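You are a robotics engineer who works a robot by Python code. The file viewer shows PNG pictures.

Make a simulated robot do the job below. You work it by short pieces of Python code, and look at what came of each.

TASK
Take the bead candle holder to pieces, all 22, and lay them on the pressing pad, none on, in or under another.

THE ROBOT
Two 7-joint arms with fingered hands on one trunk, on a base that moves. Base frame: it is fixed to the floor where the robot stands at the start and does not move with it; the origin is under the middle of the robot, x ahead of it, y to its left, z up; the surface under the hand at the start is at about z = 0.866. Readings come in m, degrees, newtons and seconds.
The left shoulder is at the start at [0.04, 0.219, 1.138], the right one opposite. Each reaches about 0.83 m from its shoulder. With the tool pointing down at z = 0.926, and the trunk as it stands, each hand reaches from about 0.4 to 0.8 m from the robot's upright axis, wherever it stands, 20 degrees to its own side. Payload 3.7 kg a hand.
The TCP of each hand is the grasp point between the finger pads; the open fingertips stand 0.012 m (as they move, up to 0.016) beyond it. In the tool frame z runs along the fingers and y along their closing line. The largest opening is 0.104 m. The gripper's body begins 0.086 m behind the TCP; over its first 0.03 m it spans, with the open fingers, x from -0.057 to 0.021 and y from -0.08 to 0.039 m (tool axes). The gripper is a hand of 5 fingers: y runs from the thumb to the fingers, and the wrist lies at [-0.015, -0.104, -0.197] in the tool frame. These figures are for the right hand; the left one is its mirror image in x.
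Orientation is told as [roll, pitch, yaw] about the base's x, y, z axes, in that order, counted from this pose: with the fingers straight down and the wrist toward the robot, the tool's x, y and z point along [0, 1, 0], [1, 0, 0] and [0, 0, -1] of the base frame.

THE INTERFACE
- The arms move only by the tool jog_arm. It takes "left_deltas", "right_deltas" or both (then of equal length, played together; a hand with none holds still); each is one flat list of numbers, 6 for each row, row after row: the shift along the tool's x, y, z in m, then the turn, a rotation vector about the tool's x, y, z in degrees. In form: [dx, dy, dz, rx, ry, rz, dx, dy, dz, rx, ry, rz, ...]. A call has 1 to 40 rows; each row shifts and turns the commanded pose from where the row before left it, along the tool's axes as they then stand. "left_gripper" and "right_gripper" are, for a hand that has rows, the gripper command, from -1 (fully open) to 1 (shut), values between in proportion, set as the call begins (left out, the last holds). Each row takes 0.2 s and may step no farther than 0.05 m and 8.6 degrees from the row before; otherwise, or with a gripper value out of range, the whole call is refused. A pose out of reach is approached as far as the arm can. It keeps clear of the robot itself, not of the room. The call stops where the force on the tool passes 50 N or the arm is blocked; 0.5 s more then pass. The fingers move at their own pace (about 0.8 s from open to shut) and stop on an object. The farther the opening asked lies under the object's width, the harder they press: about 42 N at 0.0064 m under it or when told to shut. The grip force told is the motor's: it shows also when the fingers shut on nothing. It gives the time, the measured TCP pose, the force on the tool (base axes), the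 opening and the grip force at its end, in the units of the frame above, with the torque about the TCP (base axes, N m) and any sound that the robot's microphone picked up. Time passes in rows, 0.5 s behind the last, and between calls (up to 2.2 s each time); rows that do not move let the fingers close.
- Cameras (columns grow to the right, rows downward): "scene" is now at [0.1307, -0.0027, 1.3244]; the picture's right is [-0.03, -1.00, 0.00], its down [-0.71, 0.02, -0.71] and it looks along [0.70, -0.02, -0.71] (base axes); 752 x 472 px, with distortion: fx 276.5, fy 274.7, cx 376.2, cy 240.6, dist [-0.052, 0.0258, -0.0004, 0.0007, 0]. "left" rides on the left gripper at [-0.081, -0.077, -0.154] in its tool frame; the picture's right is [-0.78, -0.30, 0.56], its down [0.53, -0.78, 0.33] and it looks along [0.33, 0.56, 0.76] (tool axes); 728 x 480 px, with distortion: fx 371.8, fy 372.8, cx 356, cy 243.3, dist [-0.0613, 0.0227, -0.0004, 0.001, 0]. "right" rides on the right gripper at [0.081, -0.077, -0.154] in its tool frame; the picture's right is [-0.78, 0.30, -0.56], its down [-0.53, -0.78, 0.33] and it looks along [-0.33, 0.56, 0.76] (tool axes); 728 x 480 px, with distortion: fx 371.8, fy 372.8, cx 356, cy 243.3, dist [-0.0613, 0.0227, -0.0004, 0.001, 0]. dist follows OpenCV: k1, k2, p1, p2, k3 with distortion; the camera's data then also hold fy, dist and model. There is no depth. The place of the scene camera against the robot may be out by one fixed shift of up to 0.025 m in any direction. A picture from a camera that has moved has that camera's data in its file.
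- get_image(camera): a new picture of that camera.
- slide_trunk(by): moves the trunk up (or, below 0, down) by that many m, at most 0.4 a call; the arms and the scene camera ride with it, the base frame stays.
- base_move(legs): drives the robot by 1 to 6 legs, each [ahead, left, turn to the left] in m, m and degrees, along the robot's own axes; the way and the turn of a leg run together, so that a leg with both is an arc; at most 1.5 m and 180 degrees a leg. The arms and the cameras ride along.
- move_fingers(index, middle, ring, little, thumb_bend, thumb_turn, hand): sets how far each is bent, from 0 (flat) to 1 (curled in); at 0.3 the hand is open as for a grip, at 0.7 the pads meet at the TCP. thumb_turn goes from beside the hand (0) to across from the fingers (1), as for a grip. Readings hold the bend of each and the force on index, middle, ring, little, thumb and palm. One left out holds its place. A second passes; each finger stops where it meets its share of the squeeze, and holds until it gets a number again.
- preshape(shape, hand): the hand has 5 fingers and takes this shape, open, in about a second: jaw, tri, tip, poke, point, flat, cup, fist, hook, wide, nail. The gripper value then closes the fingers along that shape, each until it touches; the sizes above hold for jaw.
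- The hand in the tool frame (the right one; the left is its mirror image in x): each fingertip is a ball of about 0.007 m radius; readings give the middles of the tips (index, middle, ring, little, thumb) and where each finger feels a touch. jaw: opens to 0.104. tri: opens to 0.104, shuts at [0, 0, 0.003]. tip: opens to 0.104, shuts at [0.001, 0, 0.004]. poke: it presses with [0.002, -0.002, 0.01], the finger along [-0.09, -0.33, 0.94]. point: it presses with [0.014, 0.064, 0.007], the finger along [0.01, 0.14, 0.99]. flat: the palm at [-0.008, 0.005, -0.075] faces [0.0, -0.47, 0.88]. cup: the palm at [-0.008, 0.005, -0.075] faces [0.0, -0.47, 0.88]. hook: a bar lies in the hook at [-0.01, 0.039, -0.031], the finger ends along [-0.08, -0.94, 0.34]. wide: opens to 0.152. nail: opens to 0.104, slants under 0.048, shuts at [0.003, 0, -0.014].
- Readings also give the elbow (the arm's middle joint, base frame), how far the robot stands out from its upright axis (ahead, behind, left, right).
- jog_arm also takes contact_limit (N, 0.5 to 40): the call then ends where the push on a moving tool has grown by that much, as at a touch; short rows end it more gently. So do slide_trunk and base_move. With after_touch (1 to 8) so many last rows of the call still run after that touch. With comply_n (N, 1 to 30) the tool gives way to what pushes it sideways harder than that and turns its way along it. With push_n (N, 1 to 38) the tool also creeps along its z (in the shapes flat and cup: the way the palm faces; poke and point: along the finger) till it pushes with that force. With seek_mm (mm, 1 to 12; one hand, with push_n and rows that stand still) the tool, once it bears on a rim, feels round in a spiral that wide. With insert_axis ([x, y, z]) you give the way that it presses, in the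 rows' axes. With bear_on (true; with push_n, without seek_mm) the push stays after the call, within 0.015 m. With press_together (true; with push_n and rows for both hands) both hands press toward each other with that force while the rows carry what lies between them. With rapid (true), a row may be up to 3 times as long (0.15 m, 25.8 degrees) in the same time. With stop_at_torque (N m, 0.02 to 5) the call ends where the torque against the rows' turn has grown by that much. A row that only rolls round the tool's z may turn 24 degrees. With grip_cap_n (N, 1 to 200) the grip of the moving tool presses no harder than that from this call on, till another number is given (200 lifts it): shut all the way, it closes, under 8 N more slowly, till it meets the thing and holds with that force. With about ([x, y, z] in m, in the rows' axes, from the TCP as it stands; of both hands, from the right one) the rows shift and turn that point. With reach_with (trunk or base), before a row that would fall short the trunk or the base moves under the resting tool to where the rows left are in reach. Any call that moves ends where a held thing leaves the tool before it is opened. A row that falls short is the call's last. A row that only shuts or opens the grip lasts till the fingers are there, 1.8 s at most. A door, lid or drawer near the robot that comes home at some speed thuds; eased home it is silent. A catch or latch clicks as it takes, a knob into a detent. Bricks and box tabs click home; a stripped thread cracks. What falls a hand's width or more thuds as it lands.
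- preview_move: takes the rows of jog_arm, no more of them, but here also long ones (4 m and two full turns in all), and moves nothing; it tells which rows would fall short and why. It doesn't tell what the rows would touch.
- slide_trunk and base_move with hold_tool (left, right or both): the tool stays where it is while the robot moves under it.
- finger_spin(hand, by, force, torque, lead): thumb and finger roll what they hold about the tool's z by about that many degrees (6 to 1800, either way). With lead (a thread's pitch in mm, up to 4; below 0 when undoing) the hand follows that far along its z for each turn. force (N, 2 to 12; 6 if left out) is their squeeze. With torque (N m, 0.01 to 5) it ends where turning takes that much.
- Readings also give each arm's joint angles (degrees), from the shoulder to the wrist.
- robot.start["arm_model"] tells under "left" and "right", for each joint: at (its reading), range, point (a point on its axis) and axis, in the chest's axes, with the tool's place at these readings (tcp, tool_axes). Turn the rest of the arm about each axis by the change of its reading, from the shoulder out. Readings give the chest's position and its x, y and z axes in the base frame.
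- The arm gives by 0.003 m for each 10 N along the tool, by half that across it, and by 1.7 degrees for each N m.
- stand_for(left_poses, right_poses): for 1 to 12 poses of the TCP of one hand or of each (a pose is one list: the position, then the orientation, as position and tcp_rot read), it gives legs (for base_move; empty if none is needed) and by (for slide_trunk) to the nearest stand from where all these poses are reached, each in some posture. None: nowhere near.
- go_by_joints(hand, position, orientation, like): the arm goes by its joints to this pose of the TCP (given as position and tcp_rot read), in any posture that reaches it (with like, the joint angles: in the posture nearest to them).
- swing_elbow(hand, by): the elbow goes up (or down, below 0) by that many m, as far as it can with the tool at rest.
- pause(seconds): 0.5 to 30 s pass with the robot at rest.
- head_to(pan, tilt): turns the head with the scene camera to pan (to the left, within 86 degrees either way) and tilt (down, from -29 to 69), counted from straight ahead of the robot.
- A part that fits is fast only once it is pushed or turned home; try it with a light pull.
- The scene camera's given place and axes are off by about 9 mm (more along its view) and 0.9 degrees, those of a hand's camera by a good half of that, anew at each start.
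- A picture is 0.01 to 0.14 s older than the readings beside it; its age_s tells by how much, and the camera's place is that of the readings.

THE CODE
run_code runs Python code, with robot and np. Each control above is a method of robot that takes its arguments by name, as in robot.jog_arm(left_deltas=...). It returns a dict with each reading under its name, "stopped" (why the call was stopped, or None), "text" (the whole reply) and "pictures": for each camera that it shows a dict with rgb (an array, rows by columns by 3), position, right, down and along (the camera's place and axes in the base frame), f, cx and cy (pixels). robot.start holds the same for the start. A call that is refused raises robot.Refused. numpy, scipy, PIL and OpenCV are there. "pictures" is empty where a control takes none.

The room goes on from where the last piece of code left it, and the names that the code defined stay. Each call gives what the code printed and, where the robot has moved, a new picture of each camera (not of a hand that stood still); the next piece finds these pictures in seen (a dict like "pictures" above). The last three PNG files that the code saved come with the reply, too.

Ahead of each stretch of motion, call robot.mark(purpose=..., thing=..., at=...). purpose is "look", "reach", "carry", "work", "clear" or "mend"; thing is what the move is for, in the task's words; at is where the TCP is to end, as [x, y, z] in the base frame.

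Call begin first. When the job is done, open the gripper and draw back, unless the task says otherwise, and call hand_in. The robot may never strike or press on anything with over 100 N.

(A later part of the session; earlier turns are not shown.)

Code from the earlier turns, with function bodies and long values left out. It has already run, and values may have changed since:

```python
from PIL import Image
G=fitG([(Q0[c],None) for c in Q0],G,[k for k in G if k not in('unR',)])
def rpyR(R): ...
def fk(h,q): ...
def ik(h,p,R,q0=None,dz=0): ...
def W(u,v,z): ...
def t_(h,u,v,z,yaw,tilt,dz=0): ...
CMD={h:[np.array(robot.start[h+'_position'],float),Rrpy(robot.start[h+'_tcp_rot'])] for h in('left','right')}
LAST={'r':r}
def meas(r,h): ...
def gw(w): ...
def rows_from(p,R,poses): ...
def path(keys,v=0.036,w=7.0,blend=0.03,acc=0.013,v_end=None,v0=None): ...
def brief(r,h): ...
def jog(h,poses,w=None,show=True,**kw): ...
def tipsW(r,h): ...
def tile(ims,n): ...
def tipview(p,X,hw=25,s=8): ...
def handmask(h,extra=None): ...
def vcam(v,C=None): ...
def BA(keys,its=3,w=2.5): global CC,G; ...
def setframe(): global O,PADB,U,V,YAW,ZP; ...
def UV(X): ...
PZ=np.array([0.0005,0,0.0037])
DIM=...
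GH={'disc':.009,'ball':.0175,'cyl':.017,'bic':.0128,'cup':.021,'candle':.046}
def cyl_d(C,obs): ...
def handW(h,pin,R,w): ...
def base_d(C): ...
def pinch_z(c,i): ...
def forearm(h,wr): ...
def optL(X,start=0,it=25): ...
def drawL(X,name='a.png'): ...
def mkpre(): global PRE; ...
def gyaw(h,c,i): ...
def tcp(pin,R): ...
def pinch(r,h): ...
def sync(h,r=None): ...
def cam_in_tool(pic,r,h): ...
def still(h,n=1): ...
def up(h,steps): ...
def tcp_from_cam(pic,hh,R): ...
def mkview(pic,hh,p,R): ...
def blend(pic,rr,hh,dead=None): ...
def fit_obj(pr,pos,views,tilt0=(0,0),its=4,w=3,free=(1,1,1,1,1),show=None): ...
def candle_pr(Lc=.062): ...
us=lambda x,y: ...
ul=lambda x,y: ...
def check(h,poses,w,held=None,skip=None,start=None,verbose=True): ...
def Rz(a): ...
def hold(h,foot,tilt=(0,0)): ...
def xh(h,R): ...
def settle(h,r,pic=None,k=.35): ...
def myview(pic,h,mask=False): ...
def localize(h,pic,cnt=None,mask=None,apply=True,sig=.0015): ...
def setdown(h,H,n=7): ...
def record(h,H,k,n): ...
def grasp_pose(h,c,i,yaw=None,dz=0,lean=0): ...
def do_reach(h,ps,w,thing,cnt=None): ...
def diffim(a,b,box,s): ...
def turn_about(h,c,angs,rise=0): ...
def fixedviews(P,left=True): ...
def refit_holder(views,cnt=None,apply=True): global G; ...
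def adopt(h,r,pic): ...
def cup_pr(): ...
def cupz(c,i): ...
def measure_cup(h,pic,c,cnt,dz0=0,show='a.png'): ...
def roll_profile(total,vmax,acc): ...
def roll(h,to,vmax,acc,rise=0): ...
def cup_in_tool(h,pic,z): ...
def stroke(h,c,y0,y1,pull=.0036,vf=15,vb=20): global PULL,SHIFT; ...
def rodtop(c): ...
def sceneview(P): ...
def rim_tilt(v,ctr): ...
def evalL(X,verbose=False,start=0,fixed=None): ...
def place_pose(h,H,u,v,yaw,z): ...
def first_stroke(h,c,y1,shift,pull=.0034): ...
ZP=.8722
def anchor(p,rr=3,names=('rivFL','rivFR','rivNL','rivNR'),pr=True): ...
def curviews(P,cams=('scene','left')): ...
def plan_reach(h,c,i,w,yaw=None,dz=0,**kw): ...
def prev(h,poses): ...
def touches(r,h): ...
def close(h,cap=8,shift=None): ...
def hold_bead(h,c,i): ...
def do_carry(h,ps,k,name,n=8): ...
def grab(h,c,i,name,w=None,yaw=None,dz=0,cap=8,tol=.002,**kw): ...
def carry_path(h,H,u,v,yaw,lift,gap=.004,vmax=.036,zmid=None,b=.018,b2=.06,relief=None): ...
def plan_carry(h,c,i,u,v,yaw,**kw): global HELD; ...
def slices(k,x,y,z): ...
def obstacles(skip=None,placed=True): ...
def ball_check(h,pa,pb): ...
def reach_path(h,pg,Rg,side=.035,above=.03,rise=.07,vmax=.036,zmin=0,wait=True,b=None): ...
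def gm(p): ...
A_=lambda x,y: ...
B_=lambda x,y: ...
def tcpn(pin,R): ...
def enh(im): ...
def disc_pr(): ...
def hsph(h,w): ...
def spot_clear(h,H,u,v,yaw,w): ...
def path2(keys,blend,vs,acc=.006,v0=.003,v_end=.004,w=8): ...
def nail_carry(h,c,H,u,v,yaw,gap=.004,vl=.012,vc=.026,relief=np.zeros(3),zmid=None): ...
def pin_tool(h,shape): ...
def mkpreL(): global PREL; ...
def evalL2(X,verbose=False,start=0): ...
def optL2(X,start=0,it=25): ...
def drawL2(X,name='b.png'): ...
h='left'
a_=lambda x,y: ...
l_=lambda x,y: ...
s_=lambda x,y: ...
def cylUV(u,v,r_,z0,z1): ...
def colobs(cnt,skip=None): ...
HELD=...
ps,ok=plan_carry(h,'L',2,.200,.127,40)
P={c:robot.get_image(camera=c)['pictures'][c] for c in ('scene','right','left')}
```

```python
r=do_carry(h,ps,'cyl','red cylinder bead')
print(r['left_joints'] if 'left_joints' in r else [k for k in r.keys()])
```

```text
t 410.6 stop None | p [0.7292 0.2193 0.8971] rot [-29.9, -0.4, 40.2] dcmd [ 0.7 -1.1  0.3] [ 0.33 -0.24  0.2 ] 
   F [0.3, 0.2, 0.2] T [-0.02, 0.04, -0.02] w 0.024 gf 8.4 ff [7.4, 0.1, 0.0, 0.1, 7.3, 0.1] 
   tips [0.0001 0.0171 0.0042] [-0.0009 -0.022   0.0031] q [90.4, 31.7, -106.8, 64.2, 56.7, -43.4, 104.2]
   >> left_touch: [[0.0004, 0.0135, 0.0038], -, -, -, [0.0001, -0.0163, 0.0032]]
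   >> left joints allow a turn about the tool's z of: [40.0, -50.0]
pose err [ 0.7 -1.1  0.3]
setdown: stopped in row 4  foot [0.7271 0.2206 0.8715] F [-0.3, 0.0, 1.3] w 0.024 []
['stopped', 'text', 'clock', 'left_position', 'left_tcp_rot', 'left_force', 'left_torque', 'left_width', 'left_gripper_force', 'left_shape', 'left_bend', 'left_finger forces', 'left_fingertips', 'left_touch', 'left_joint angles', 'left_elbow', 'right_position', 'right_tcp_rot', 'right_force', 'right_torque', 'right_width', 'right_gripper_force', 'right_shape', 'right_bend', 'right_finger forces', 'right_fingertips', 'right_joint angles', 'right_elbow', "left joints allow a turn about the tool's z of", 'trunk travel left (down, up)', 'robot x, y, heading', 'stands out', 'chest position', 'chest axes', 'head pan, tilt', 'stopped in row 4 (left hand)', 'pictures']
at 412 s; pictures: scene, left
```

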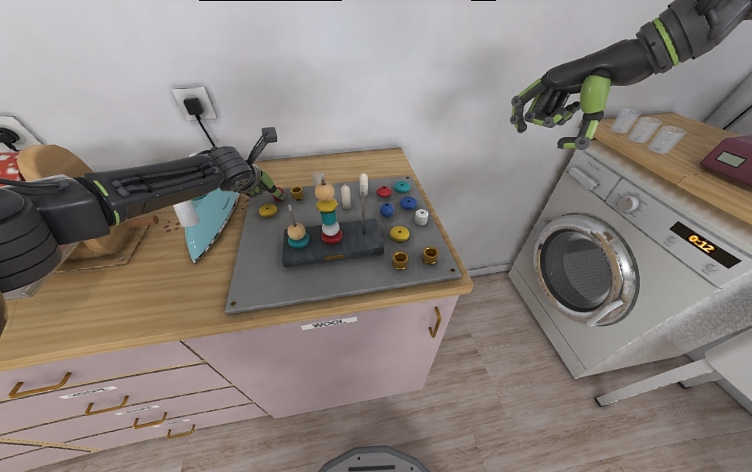

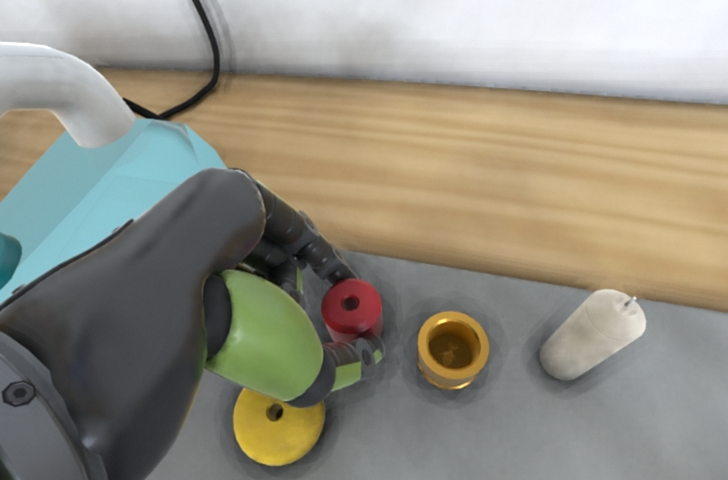

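```python
print(rodtop('L'),rodtop('M'),rodtop('R'),CMD[h][0])
ps,ok=plan_reach(h,'L',1,.051,12,0,rise=.07,above=.035); print(ok)
for p,R in ps: print(np.round(p,4))
```

```text
0.994054357560411 1.0540260896263882 1.0195384466865085 [0.7271 0.2214 0.8921]
clearance hand 0.003@0 forearm 0.071@0 base 0.024@13 held 1.000@0 rows 14
clearance hand 0.020@6 forearm 0.094@0 base 0.052@6 held 1.000@0 rows 7
14 rows: every row is in reach
left 
True
[0.7271 0.2214 0.8921]
[0.7271 0.2214 0.8967]
[0.7271 0.2214 0.9116]
[0.726  0.2211 0.9356]
[0.7135 0.2179 0.9563]
[0.6869 0.211  0.9627]
[0.6545 0.2025 0.9632]
[0.6221 0.1941 0.9637]
[0.5897 0.1857 0.9642]
[0.5573 0.1773 0.9647]
[0.536  0.1645 0.9581]
[0.5358 0.149  0.9432]
[0.538  0.1391 0.933 ]
[0.5386 0.1363 0.9301]
at 412 s; pictures: scene
```

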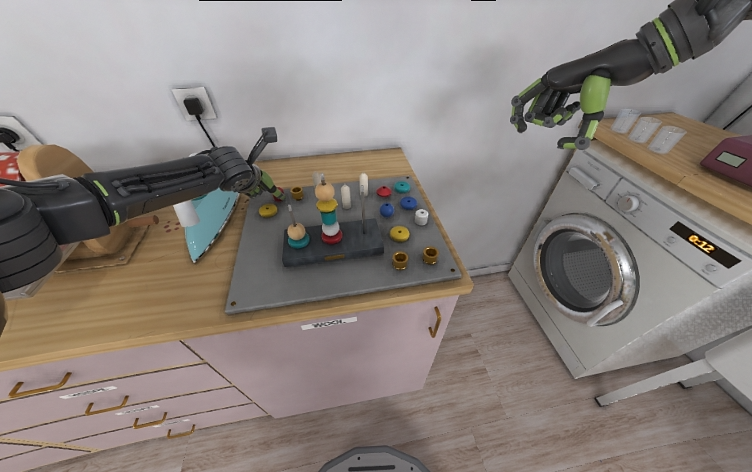

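```python
r=grab(h,'L',1,'wooden ball bead (left rod)',w=.051,yaw=12,rise=.07,above=.035)
pic_on=robot.get_image(camera=h)['pictures'][h]
```

```text
clearance hand 0.003@0 forearm 0.071@0 base 0.024@13 held 1.000@0 rows 14
clearance hand 0.020@6 forearm 0.094@0 base 0.052@6 held 1.000@0 rows 7
14 rows: every row is in reach
left 
t 416.6 stop None | p [0.5394 0.1357 0.9302] rot [-30.0, 0.3, 12.5] dcmd [ 0.8 -0.6  0.1] [-0.06  0.29  0.5 ] 
   F [0.1, 0.1, 0.4] T [-0.01, 0.02, -0.04] w 0.0513 gf 0.0 ff [0.0, 0.1, 0.0, 0.0, 0.0, 0.0] 
   tips [0.0002 0.0319 0.0028] [-0.0002 -0.0343  0.0023] q [95.5, 52.4, -105.2, 112.0, 51.1, -46.2, 100.8]
   >> left joints allow a turn about the tool's z of: [360.0, -150.0]
pose err [ 1.1 -1.6  0.3]
localize [1.2 1.2 0.1] n 278 med 0.26
off target [1.6 0.7 0.2]
t 418.1 stop None | p [0.5398 0.1358 0.9302] rot [-30.0, 0.3, 12.5] dcmd [-0.4 -1.2 -0.1] [-0.06  0.29  0.5 ] 
   F [0.3, 0.6, -0.1] T [-0.04, 0.02, 0.04] w 0.0268 gf 7.2 ff [2.1, 0.0, 0.0, 0.0, 1.8, 0.0] 
   tips [0.0003 0.0191 0.0049] [ 0.0007 -0.0267  0.0027] q [95.5, 52.4, -105.2, 112.0, 51.1, -46.2, 100.8]
   >> left_touch: [[0.0005, 0.0131, 0.0038], -, -, -, [-0.0001, -0.0193, 0.0043]]
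   >> left joints allow a turn about the tool's z of: [360.0, -150.0]
   touch 0 [13.1  1.3 -3.5] from tip [-6.  -0.5  0.9]
   touch 4 [-18.4  -6.2  -3.7] from tip [ 7.5  0.1 -1. ]
at 418 s; pictures: scene, left, a.png
```

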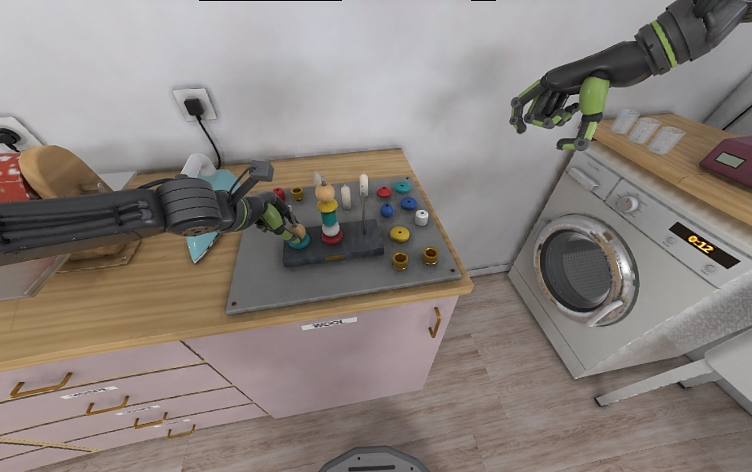

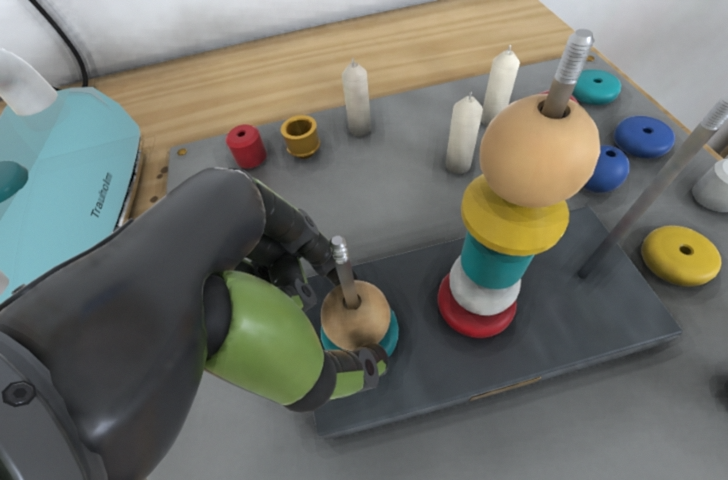

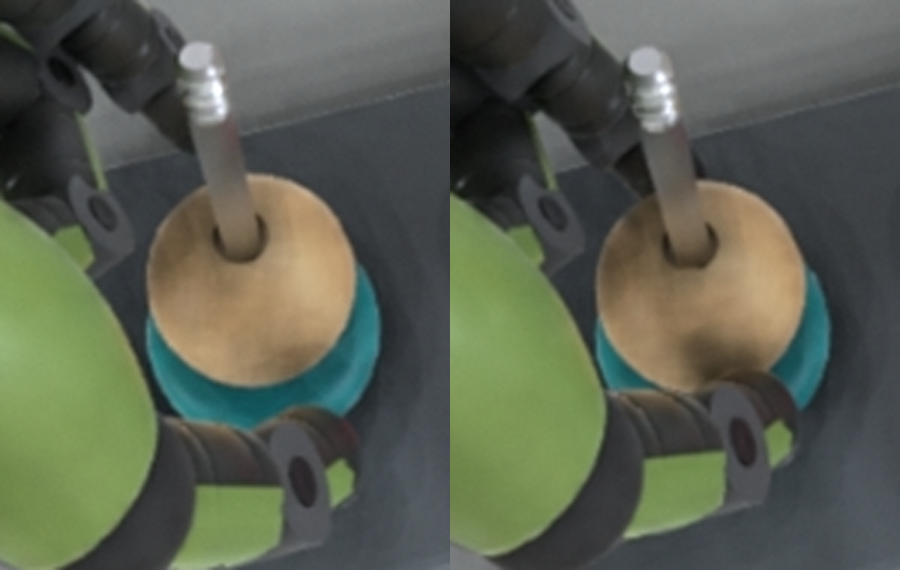

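```python
ps,ok=plan_carry(h,'L',1,.107,.005,-13); print(ok)
for p,R in ps: print(np.round(p,4))
print(LAST['r']['left_force'])
```

```text
relief [0. 0.] first row off the axis: foot over rod top by 0.026 (row before: 0.006)
clearance hand 0.011@0 forearm 0.159@5 base 0.025@0 held 1.000@0 rows 6
clearance hand 0.019@8 forearm 0.062@8 base 0.022@8 held 0.023@0 rows 9
15 rows: every row is in reach
left 
True
[0.5402 0.137  0.9332]
[0.5402 0.137  0.9436]
[0.5402 0.137  0.9617]
[0.5402 0.137  0.9874]
[0.5402 0.137  1.0207]
[0.5496 0.1329 1.0412]
[0.5788 0.1202 1.0325]
[0.6088 0.1072 1.0226]
[0.633  0.0966 1.008 ]
[0.6486 0.0898 0.9864]
[0.6556 0.0868 0.9579]
[0.6561 0.0866 0.9316]
[0.6561 0.0866 0.9125]
[0.6561 0.0866 0.9011]
[0.6561 0.0866 0.8973]
[0.3, 0.6, -0.1]
at 418 s; pictures: scene
```

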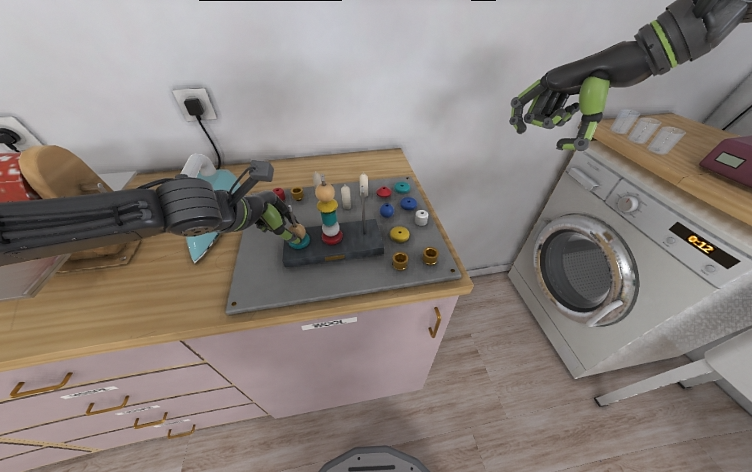

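```python
robot.mark(purpose='carry',thing='wooden ball bead (left rod)',at=list(ps[-1][0]-[0,0,.004]))
r=jog(h,still(h,1)+ps)
pic=robot.get_image(camera=h)['pictures'][h]; settle(h,r); ball_check(h,pic_on,pic)
```

```text
t 421.7 stop None | p [0.656  0.0854 0.8974] rot [-30.3, 0.0, -12.9] dcmd [-0.1 -1.2  0.1] [-0.29  0.07  0.1 ] 
   F [0.2, 0.0, -0.3] T [0.01, -0.03, 0.02] w 0.0283 gf 7.9 ff [7.4, 0.0, 0.1, 0.0, 7.4, 0.0] 
   tips [-0.0001  0.0195  0.0032] [ 0.     -0.0249  0.0034] q [83.6, 30.1, -93.1, 63.2, 103.9, -37.1, 22.0]
   >> left_touch: [[0.0004, 0.0158, 0.0039], -, -, -, [-0.0001, -0.0184, 0.0029]]
   >> left joints allow a turn about the tool's z of: [40.0, -80.0]
pose err [-0.1 -1.2  0.1]
at 422 s; pictures: scene, left, a.png
```

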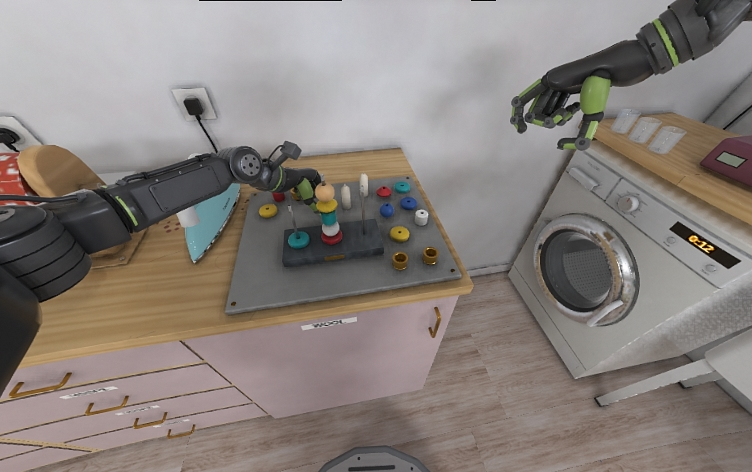

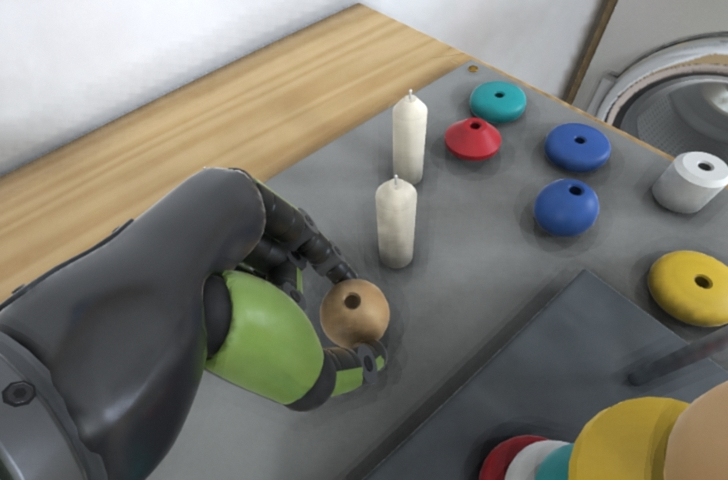

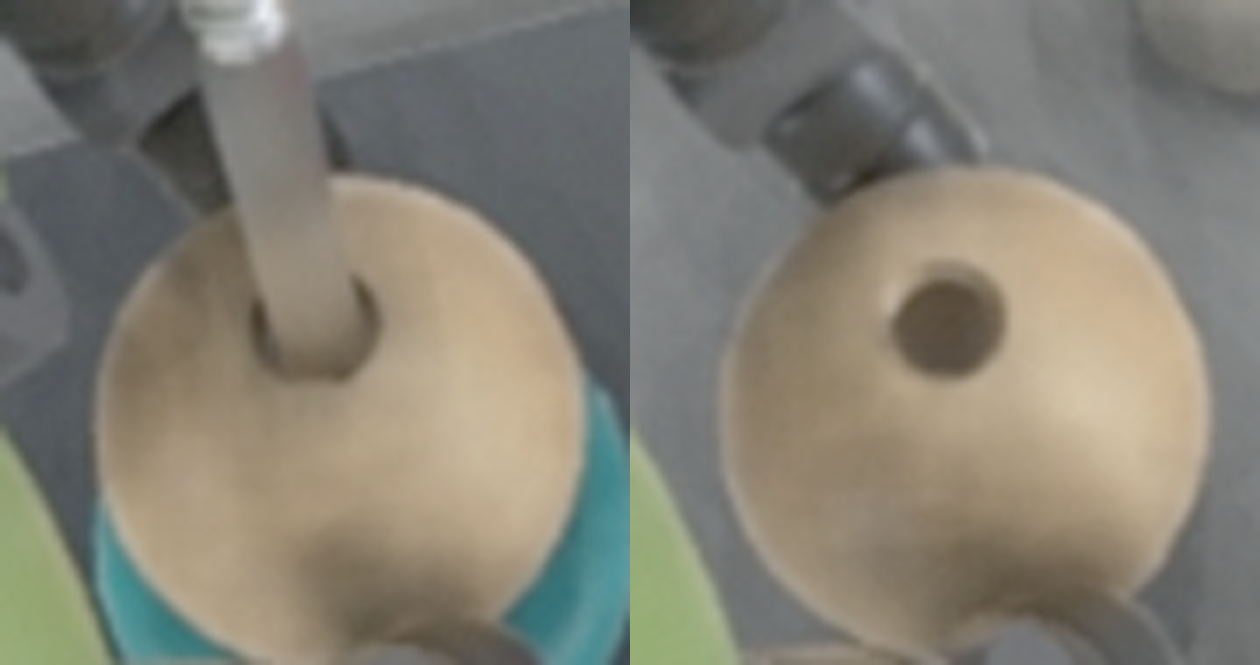

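```python
r=setdown(h,HELD,8)
if r['stopped']:
    record(h,HELD,'ball','wooden ball bead (left rod)')
    robot.mark(purpose='clear',thing='wooden ball bead (left rod)',at=list(CMD[h][0]))
    r=jog(h,still(h,1),w=.051)
    pic2=robot.get_image(camera=h)['pictures'][h]; ball_check(h,pic,pic2)
    ps,ok=plan_reach(h,'M',4,.051,55,0,rise=.085,above=.025,wait=False); print(ok)
    for p,R in ps: print(np.round(p,4))
```

```text
setdown: stopped in row 6  foot [0.6537 0.083  0.8702] F [-0.1, -0.2, 0.3] w 0.0283 []
t 424.9 stop None | p [0.6558 0.0845 0.8911] rot [-30.3, 0.0, -12.9] dcmd [ 0.   0.1 -0.2] [0. 0. 0.] 
   F [0.9, 0.7, 0.5] T [0.02, 0.0, 0.0] w 0.0503 gf 0.1 ff [0.0, 0.0, 0.0, 0.0, 0.0, 0.0] 
   tips [0.0002 0.0327 0.0052] [ 0.0001 -0.0333  0.0031] q [82.7, 30.0, -92.8, 62.7, 103.8, -36.7, 21.4]
   >> left joints allow a turn about the tool's z of: [40.0, -80.0]
clearance hand -0.017@9 forearm 0.059@0 base 0.014@0 held 1.000@0 rows 16
clearance hand -0.017@5 forearm 0.107@0 base 0.071@0 held 1.000@0 rows 9
16 rows: every row is in reach
left 
False
[0.6558 0.0844 0.8962]
[0.6558 0.0844 0.9119]
[0.6558 0.0844 0.9383]
[0.6526 0.0844 0.9678]
[0.6442 0.0846 0.9878]
[0.6305 0.0848 0.9983]
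[0.6147 0.085  1.0049]
[0.5989 0.0852 1.0114]
[0.5831 0.0854 1.0179]
[0.5672 0.0856 1.0245]
[0.5514 0.0859 1.031 ]
[0.5356 0.0861 1.0375]
[0.5255 0.0838 1.0401]
[0.5345 0.0753 1.0308]
[0.5445 0.0682 1.022 ]
[0.5474 0.0662 1.0195]
at 425 s; pictures: scene, left, a.png
```

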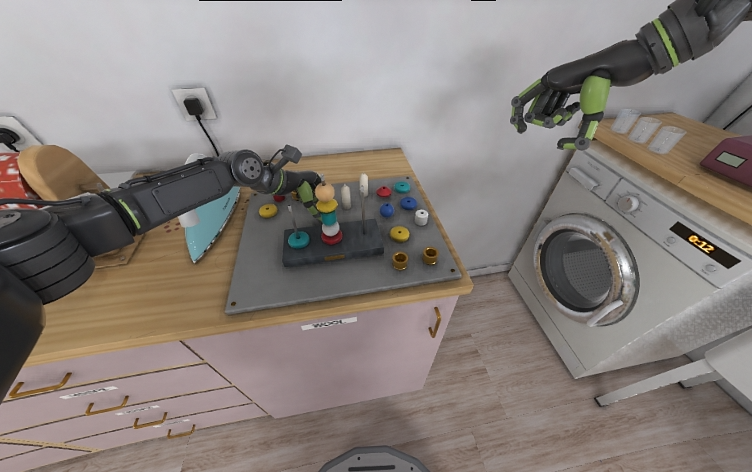

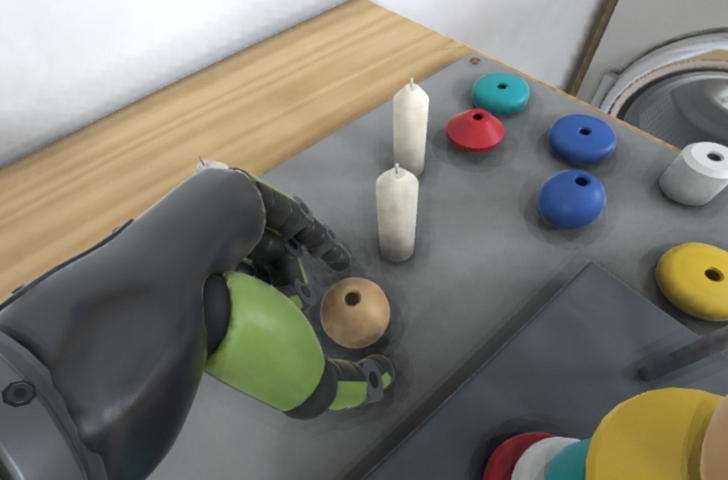

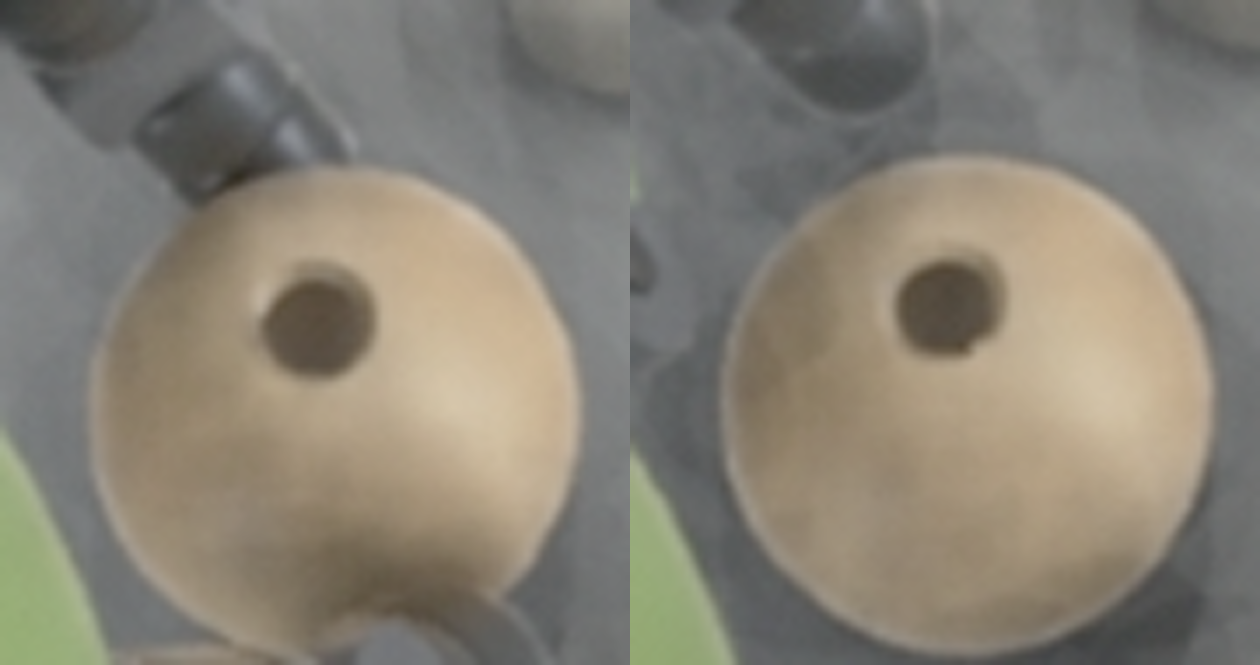

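```python
def try_reach(c,i,w,yaw,dz,cands):
    pg,Rg=grasp_pose(h,c,i,yaw,dz); out=[]
    for kw in cands:
        ps=reach_path(h,pg,Rg,**kw); b=check(h,ps,w,verbose=False); b2=check(h,ps[4:-3],w,start=ps[3],verbose=False)
        L=sum(np.linalg.norm(a[0]-b_[0]) for a,b_ in zip([CMD[h]]+ps[:-1],ps))
        out.append((kw,min(b),min(b2),len(ps),L)); 
    return out
for o in try_reach('M',4,.051,55,0,[dict(wait=False,zmin=z,above=a,side=s) for z in (1.05,1.08,1.1) for a in (.02,.04,.06) for s in (.035,.055)]): print(o[0],np.round(o[1:],3))
```

```text
{'wait': False, 'zmin': 1.05, 'above': 0.02, 'side': 0.035} [-0.007 -0.007 18.     0.302]
{'wait': False, 'zmin': 1.05, 'above': 0.02, 'side': 0.055} [-0.    -0.    18.     0.331]
{'wait': False, 'zmin': 1.05, 'above': 0.04, 'side': 0.035} [-0.007 -0.007 18.     0.317]
{'wait': False, 'zmin': 1.05, 'above': 0.04, 'side': 0.055} [-0.    -0.    19.     0.347]
{'wait': False, 'zmin': 1.05, 'above': 0.06, 'side': 0.035} [ 0.002  0.002 19.     0.341]
{'wait': False, 'zmin': 1.05, 'above': 0.06, 'side': 0.055} [ 0.003  0.003 19.     0.364]
{'wait': False, 'zmin': 1.08, 'above': 0.02, 'side': 0.035} [-0.006 -0.006 19.     0.333]
{'wait': False, 'zmin': 1.08, 'above': 0.02, 'side': 0.055} [ 0.     0.    19.     0.362]
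{'wait': False, 'zmin': 1.08, 'above': 0.04, 'side': 0.035} [ 0.003  0.003 19.     0.345]
{'wait': False, 'zmin': 1.08, 'above': 0.04, 'side': 0.055} [ 0.004  0.007 20.     0.375]
{'wait': False, 'zmin': 1.08, 'above': 0.06, 'side': 0.035} [ 0.004  0.015 20.     0.365]
{'wait': False, 'zmin': 1.08, 'above': 0.06, 'side': 0.055} [ 0.004  0.016 20.     0.389]
{'wait': False, 'zmin': 1.1, 'above': 0.02, 'side': 0.035} [-0.002 -0.002 19.     0.357]
{'wait': False, 'zmin': 1.1, 'above': 0.02, 'side': 0.055} [ 0.004  0.005 20.     0.386]
{'wait': False, 'zmin': 1.1, 'above': 0.04, 'side': 0.035} [ 0.004  0.01  20.     0.367]
{'wait': False, 'zmin': 1.1, 'above': 0.04, 'side': 0.055} [ 0.004  0.014 20.     0.396]
{'wait': False, 'zmin': 1.1, 'above': 0.06, 'side': 0.035} [ 0.004  0.023 20.     0.384]
{'wait': False, 'zmin': 1.1, 'above': 0.06, 'side': 0.055} [ 0.004  0.025 20.     0.408]
at 425 s; pictures: none, as the robot has not moved
```

```python
r=grab(h,'M',4,'wooden ball bead (middle rod)',w=.051,yaw=55,zmin=1.09,above=.06,side=.035,wait=False)
pic_on=robot.get_image(camera=h)['pictures'][h]
if r is not None:
    ps,ok=plan_carry(h,'M',4,.112,.065,8); print(ok)
    for p,R in ps: print(np.round(p,4))
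```

```text
clearance hand 0.004@19 forearm 0.059@0 base 0.014@0 held 1.000@0 rows 20
clearance hand 0.019@8 forearm 0.112@0 base 0.080@0 held 1.000@0 rows 13
20 rows: every row is in reach
left 
t 429.3 stop None | p [0.5481 0.0657 1.0202] rot [-29.7, 0.0, 54.9] dcmd [ 0.7 -0.5  0.7] [ 0.17  0.25 -0.1 ] 
   F [-0.4, 0.3, 0.1] T [-0.03, -0.03, 0.03] w 0.0503 gf 0.1 ff [0.0, 0.0, 0.0, 0.1, 0.1, 0.0] 
   tips [0.0002 0.0327 0.0052] [ 0.0001 -0.0333  0.0031] q [115.7, 21.5, -111.0, 106.7, 64.9, -85.0, 151.8]
   >> left joints allow a turn about the tool's z of: [360.0, -40.0]
pose err [ 0.3 -1.   1.2]
localize [ 0.4  1.3 -0.1] n 56 med 0.21
off target [0.5 1.  0.4]
t 431.0 stop None | p [0.5482 0.0657 1.0201] rot [-29.9, 0.1, 54.8] dcmd [ 0.3 -1.5  0.3] [-0.02  0.14 -0.2 ] 
   F [0.7, 0.1, -0.7] T [-0.02, 0.02, 0.03] w 0.029 gf 7.9 ff [7.7, 0.0, 0.0, 0.0, 7.7, 0.1] 
   tips [-0.0001  0.0205  0.0044] [-0.0001 -0.024   0.0029] q [115.6, 21.5, -111.0, 106.7, 64.9, -85.0, 151.8]
   >> left_touch: [[0.0014, 0.0167, 0.003], -, -, -, [-0.0007, -0.0184, 0.0041]]
   >> left joints allow a turn about the tool's z of: [360.0, -40.0]
   touch 0 [ 9.8 13.5 -3.3] from tip [-3.8 -2.   0.5]
   touch 4 [ -8.4 -16.6  -3.2] from tip [ 4.1  3.9 -0.7]
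relief [0. 0.] first row off the axis: foot over rod top by 0.027 (row before: 0.002)
clearance hand 0.011@0 forearm 0.134@0 base 0.115@0 held 1.000@0 rows 5
clearance hand 0.021@12 forearm 0.088@12 base 0.022@12 held 0.023@0 rows 13
18 rows: every row is in reach
left 
True
[0.5479 0.0672 1.0227]
[0.5479 0.0672 1.0333]
[0.5479 0.0672 1.0517]
[0.5479 0.0672 1.0777]
[0.5518 0.0703 1.1019]
[0.5678 0.0826 1.0978]
[0.5847 0.0957 1.0913]
[0.6017 0.1089 1.0849]
[0.6186 0.122  1.0785]
[0.634  0.1338 1.0694]
[0.6445 0.142  1.0522]
[0.6501 0.1463 1.0269]
[0.6511 0.1471 0.9939]
[0.6511 0.1471 0.9592]
[0.6511 0.1471 0.9322]
[0.6511 0.1471 0.9129]
[0.6511 0.1471 0.9014]
[0.6511 0.1471 0.8975]
at 431 s; pictures: scene, left, a.png
```

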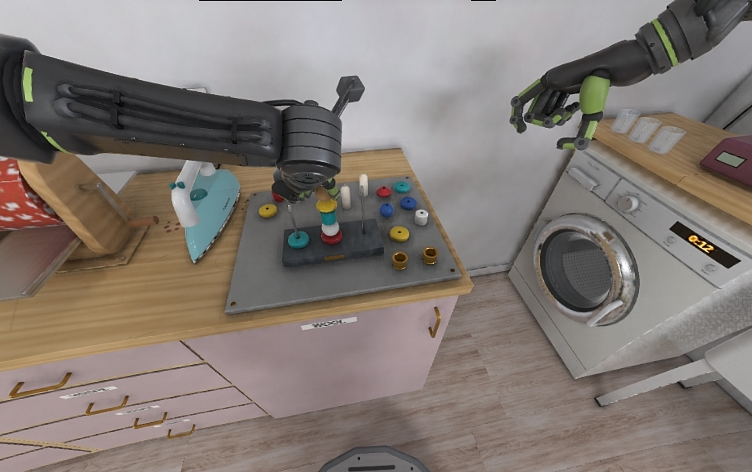

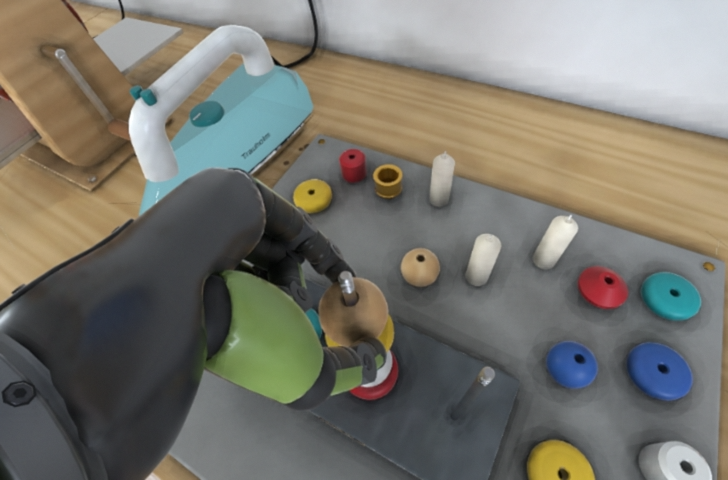

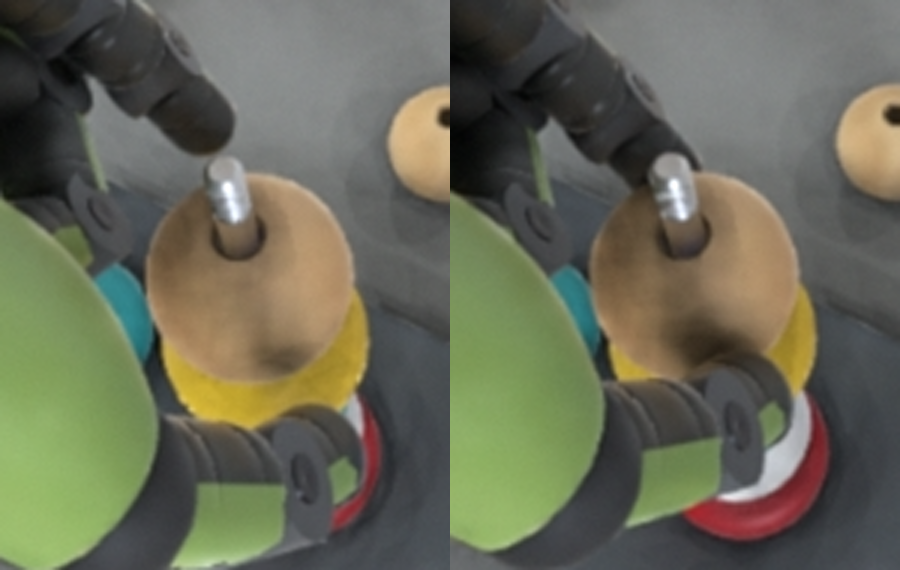

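```python
robot.mark(purpose='carry',thing='wooden ball bead (middle rod)',at=list(ps[-1][0]-[0,0,.004]))
r=jog(h,ps)
pic=robot.get_image(camera=h)['pictures'][h]; settle(h,r); ball_check(h,pic_on,pic)
```

```text
t 435.0 stop None | p [0.6503 0.145  0.8966] rot [-29.8, 0.2, 8.2] dcmd [-0.8 -2.1 -0.9] [0.17 0.23 0.2 ] 
   F [-0.4, -0.1, -0.6] T [0.0, 0.03, -0.01] w 0.0284 gf 8.0 ff [7.4, 0.0, 0.0, 0.0, 7.4, 0.0] 
   tips [-0.0004  0.0196  0.0041] [-0.0006 -0.0229  0.0034] q [92.0, 39.1, -108.0, 79.3, 74.7, -30.1, 71.1]
   >> left_touch: [[0.0002, 0.0162, 0.0032], -, -, -, [-0.0019, -0.0192, 0.0039]]
   >> left joints allow a turn about the tool's z of: [10.0, -90.0]
pose err [-0.8 -2.1 -0.9]
at 435 s; pictures: scene, left, a.png
```

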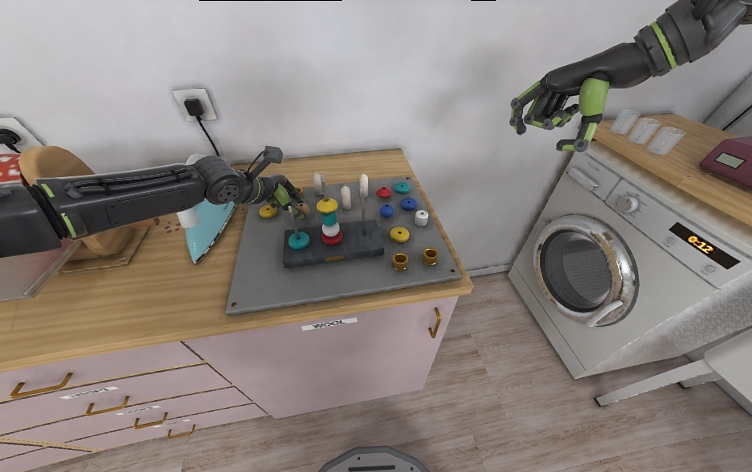

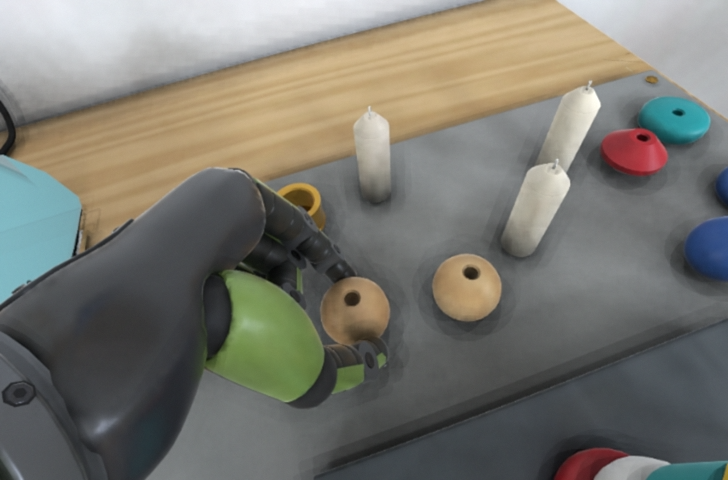

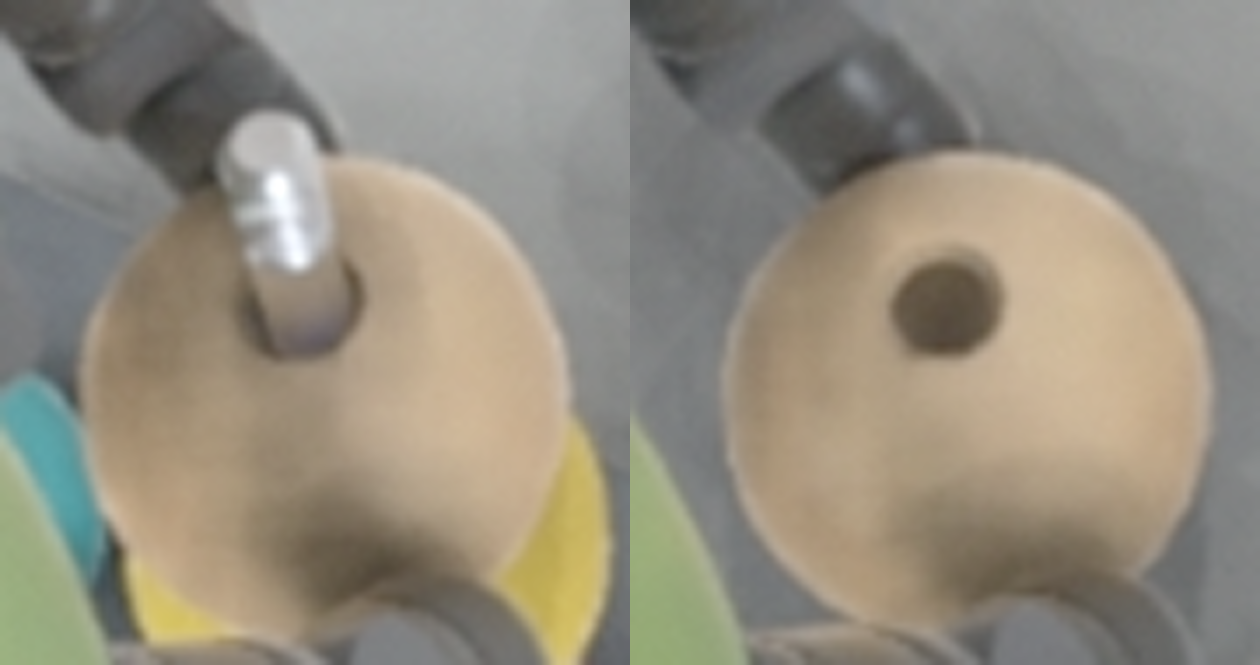

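```python
r=setdown(h,HELD,8)
if r['stopped']:
    record(h,HELD,'ball','wooden ball bead (middle rod)')
    robot.mark(purpose='clear',thing='wooden ball bead (middle rod)',at=list(CMD[h][0]))
    r=jog(h,still(h,1),w=.056)
    pic2=robot.get_image(camera=h)['pictures'][h]; ball_check(h,pic,pic2)
    for yaw in (55,68):
        print(yaw)
        for o in try_reach('M',3,.056,yaw,.0003,[dict(wait=False,zmin=z,above=a,side=s) for z in (1.03,1.06,1.09) for a in (.04,.06) for s in (.035,)]): print(o[0],np.round(o[1:],3))
```

```text
setdown: stopped in row 6  foot [0.6492 0.1443 0.8699] F [-0.6, 0.1, -0.1] w 0.0294 []
t 438.0 stop None | p [0.6501 0.1459 0.8909] rot [-29.7, 0.2, 8.2] dcmd [ 0.   0.  -0.3] [0. 0. 0.] 
   F [0.0, -0.9, 0.3] T [-0.01, -0.02, -0.01] w 0.0571 gf 0.1 ff [0.0, 0.0, 0.1, 0.1, 0.0, 0.0] 
   tips [-0.0001  0.0348  0.004 ] [ 0.0006 -0.0357  0.0031] q [91.3, 39.0, -107.9, 78.9, 74.0, -29.7, 71.3]
   >> left joints allow a turn about the tool's z of: [10.0, -90.0]
55
{'wait': False, 'zmin': 1.03, 'above': 0.04, 'side': 0.035} [ 0.004  0.008 15.     0.299]
{'wait': False, 'zmin': 1.03, 'above': 0.06, 'side': 0.035} [ 0.004  0.009 16.     0.32 ]
{'wait': False, 'zmin': 1.06, 'above': 0.04, 'side': 0.035} [ 0.004  0.008 16.     0.326]
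{'wait': False, 'zmin': 1.06, 'above': 0.06, 'side': 0.035} [ 0.004  0.01  16.     0.344]
{'wait': False, 'zmin': 1.09, 'above': 0.04, 'side': 0.035} [ 0.004  0.008 17.     0.359]
{'wait': False, 'zmin': 1.09, 'above': 0.06, 'side': 0.035} [ 0.004  0.011 17.     0.375]
68
{'wait': False, 'zmin': 1.03, 'above': 0.04, 'side': 0.035} [ 0.001  0.001 17.     0.308]
{'wait': False, 'zmin': 1.03, 'above': 0.06, 'side': 0.035} [ 0.001  0.001 17.     0.33 ]
{'wait': False, 'zmin': 1.06, 'above': 0.04, 'side': 0.035} [ 0.001  0.001 18.     0.336]
{'wait': False, 'zmin': 1.06, 'above': 0.06, 'side': 0.035} [ 0.001  0.001 18.     0.355]
{'wait': False, 'zmin': 1.09, 'above': 0.04, 'side': 0.035} [ 0.002  0.002 18.     0.37 ]
{'wait': False, 'zmin': 1.09, 'above': 0.06, 'side': 0.035} [ 0.003  0.003 19.     0.385]
at 438 s; pictures: scene, left, a.png
```

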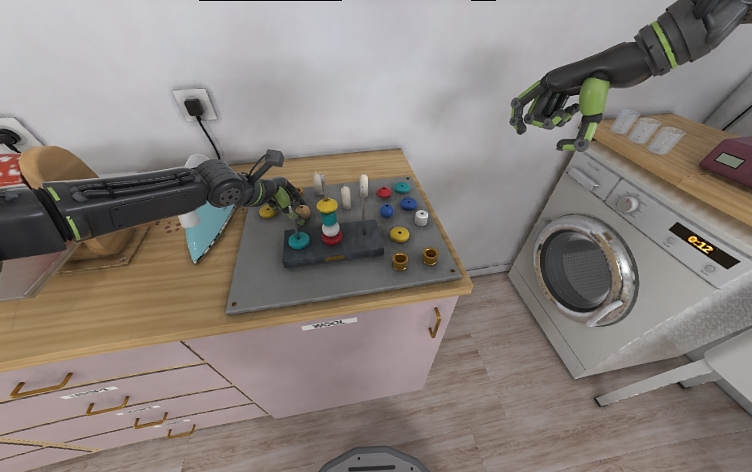

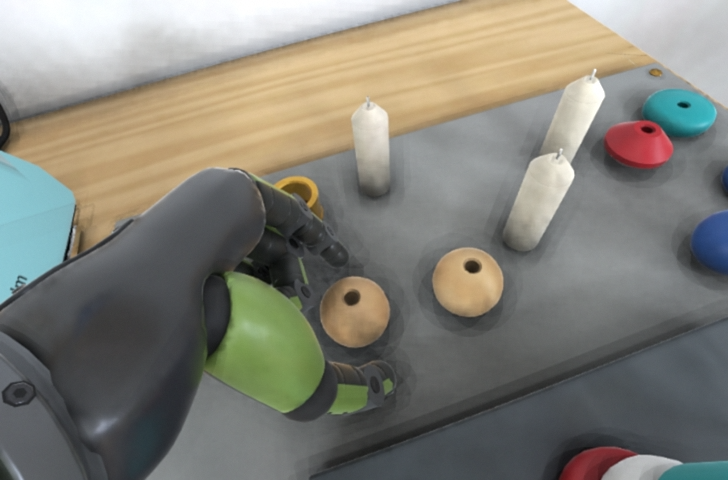

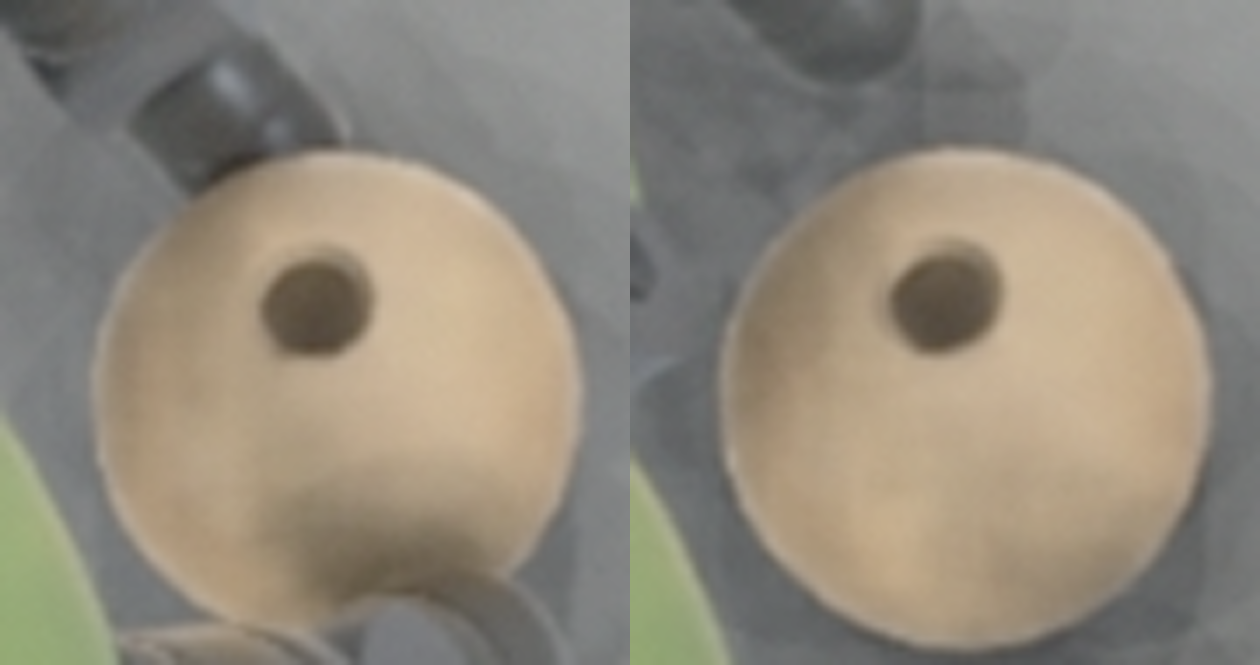

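```python
def rodobs(c): return np.array([[G[c+'x'],G[c+'y'],.0035,G['zb'],rodtop(c)]])
def rodclear(ps,w,start=None):
    pp=[start or CMD[h]]+list(ps); out={}
    for c in 'LMR':
        ds=[]
        for n in range(len(pp)-1):
            m=1
            for t in(.25,.5,.75,1):
                p=pp[n][0]*(1-t)+pp[n+1][0]*t; R=pp[n+1][1] if t>.5 else pp[n][1]
                m=min(m,cyl_d(handW(h,p+R@PZ,R,w),rodobs(c)).min())
            ds.append(m)
        out[c]=np.round(np.array(ds)*1000).astype(int)
    return out
for i,w in ((3,.056),(2,.05),(1,.051)):
    for yaw in (40,50,55,60,68,76,84):
        pg,Rg=grasp_pose(h,'M',i,yaw); C=handW(h,pg+Rg@PZ,Rg,w)
        print(i,yaw,[round(cyl_d(C,rodobs(c)).min()*1000) for c in 'LMR'])
```

```text
3 40 [11, 11, 48]
3 50 [16, 11, 42]
3 55 [18, 11, 39]
3 60 [21, 11, 36]
3 68 [24, 11, 31]
3 76 [20, 11, 24]
3 84 [18, 11, 18]
2 40 [-2, 11, 48]
2 50 [4, 11, 43]
2 55 [7, 11, 40]
2 60 [12, 11, 38]
2 68 [16, 11, 32]
2 76 [16, 11, 26]
2 84 [17, 11, 21]
1 40 [-6, 11, 48]
1 50 [4, 11, 43]
1 55 [7, 11, 40]
1 60 [12, 11, 37]
1 68 [14, 11, 31]
1 76 [13, 11, 26]
1 84 [15, 11, 20]
at 438 s; pictures: none, as the robot has not moved
```

```python
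for yaw in (58,):
  pg,Rg=grasp_pose(h,'M',3,yaw,.0003)
  for z,a,s in ((1.06,.06,.035),(1.06,.075,.02),(1.07,.08,.015),(1.08,.09,.01),(1.06,.06,.02)):
    ps=reach_path(h,pg,Rg,wait=False,zmin=z,above=a,side=s); rc=rodclear(ps,.056)
    b2=check(h,ps[4:-3],.056,start=ps[3],verbose=False)
    print(yaw,z,a,s,np.round(b2,3)); print('  L',rc['L']); print('  M',rc['M'])
```

```text
58 1.06 0.06 0.035 [0.007 0.128 0.078 1.   ]
  L [47 47 47 47 50 54 61 65 64 61 63 54 46 33 30 23 20]
  M [49 51 57 72 81 77 66 50 32 18  8 10 21 30 20 13 11]
58 1.06 0.075 0.02 [0.001 0.129 0.079 1.   ]
  L [47 47 47 47 50 54 62 69 69 70 74 69 61 43 34 23 20]
  M [49 51 57 73 81 76 65 49 31 14  1  2 14 22 16 12 11]
58 1.07 0.08 0.015 [0.006 0.131 0.082 1.   ]
  L [47 47 47 47 51 57 68 76 77 78 81 76 67 46 36 23 20]
  M [49 51 57 74 82 77 68 53 36 18  6  6 15 19 14 12 11]
58 1.08 0.09 0.01 [0.015 0.129 0.08  1.   ]
  L [47 47 47 47 51 57 70 81 86 87 88 92 85 71 48 36 23 20]
  M [49 51 57 73 82 80 74 63 50 33 19 15 16 22 16 13 11 11]
58 1.06 0.06 0.02 [-0.001  0.127  0.077  1.   ]
  L [47 47 47 47 50 54 61 66 66 65 66 62 53 40 33 23 20]
  M [49 51 57 72 82 77 67 51 33 15  1  0  9 22 17 12 11]
at 438 s; pictures: none, as the robot has not moved
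```

```python
r=grab(h,'M',3,'yellow double-cone bead',w=.056,yaw=58,dz=.0003,zmin=1.08,above=.09,side=.012,wait=False)
if r is not None:
    ps,ok=plan_carry(h,'M',3,.082,.166,62); print(ok)
    for p,R in ps: print(np.round(p,4))
```

```text
clearance hand 0.004@0 forearm 0.088@0 base 0.009@0 held 1.000@0 rows 18
clearance hand 0.015@7 forearm 0.129@0 base 0.080@0 held 1.000@0 rows 11
18 rows: every row is in reach
left 
t 442.1 stop None | p [0.5485 0.0663 0.99  ] rot [-30.5, -0.1, 57.8] dcmd [1.1 0.1 0.4] [-0.18 -0.48 -0.2 ] 
   F [0.8, 0.0, 0.3] T [-0.01, -0.01, 0.0] w 0.0571 gf 0.1 ff [0.0, 0.0, 0.0, 0.1, 0.0, 0.1] 
   tips [-0.0001  0.0348  0.004 ] [ 0.0006 -0.0357  0.0031] q [112.0, 19.8, -113.2, 106.6, 61.4, -85.8, 157.8]
   >> left joints allow a turn about the tool's z of: [360.0, -40.0]
pose err [-0.3  0.3  0.6]
localize [0.8 0.8 0.6] n 41 med 0.23
off target [0.7 0.8 0.8]
t 443.8 stop None | p [0.5485 0.066  0.9899] rot [-30.5, -0.1, 57.8] dcmd [ 0.4 -1.  -0.5] [-0.18 -0.48 -0.2 ] 
   F [0.3, -0.6, 0.6] T [-0.01, -0.02, 0.01] w 0.0334 gf 7.6 ff [7.0, 0.0, 0.1, 0.0, 6.9, 0.0] 
   tips [0.0004 0.022  0.0041] [-0.0001 -0.0267  0.0031] q [112.0, 19.8, -113.1, 106.5, 61.5, -85.8, 157.7]
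   >> left_touch: [[0.001, 0.0188, 0.0027], -, -, -, [-0.0013, -0.0208, 0.004]]
   >> left joints allow a turn about the tool's z of: [360.0, -40.0]
   touch 0 [10.4 15.7 -2.8] from tip [-2.7 -2.1  0.9]
   touch 4 [ -8.4 -19.3  -2.8] from tip [ 4.4  4.2 -0.2]
relief [0. 0.] first row off the axis: foot over rod top by 0.026 (row before: 0.009)
clearance hand 0.011@0 forearm 0.119@0 base 0.085@0 held 1.000@0 rows 6
clearance hand 0.027@0 forearm 0.107@11 base 0.026@11 held 0.022@10 rows 12
18 rows: every row is in reach
left 
True
[0.5481 0.067  0.9932]
[0.5481 0.067  1.0036]
[0.5481 0.067  1.0216]
[0.5481 0.067  1.0471]
[0.5481 0.067  1.0801]
[0.552  0.079  1.0972]
[0.562  0.1096 1.0879]
[0.5721 0.1405 1.0782]
[0.5822 0.1715 1.0684]
[0.592  0.2015 1.0579]
[0.5993 0.224  1.0414]
[0.6038 0.2376 1.0181]
[0.6054 0.2425 0.988 ]
[0.6054 0.2426 0.954 ]
[0.6054 0.2426 0.9276]
[0.6054 0.2426 0.9087]
[0.6054 0.2426 0.8973]
[0.6054 0.2426 0.8935]
at 444 s; pictures: scene, left, a.png
```

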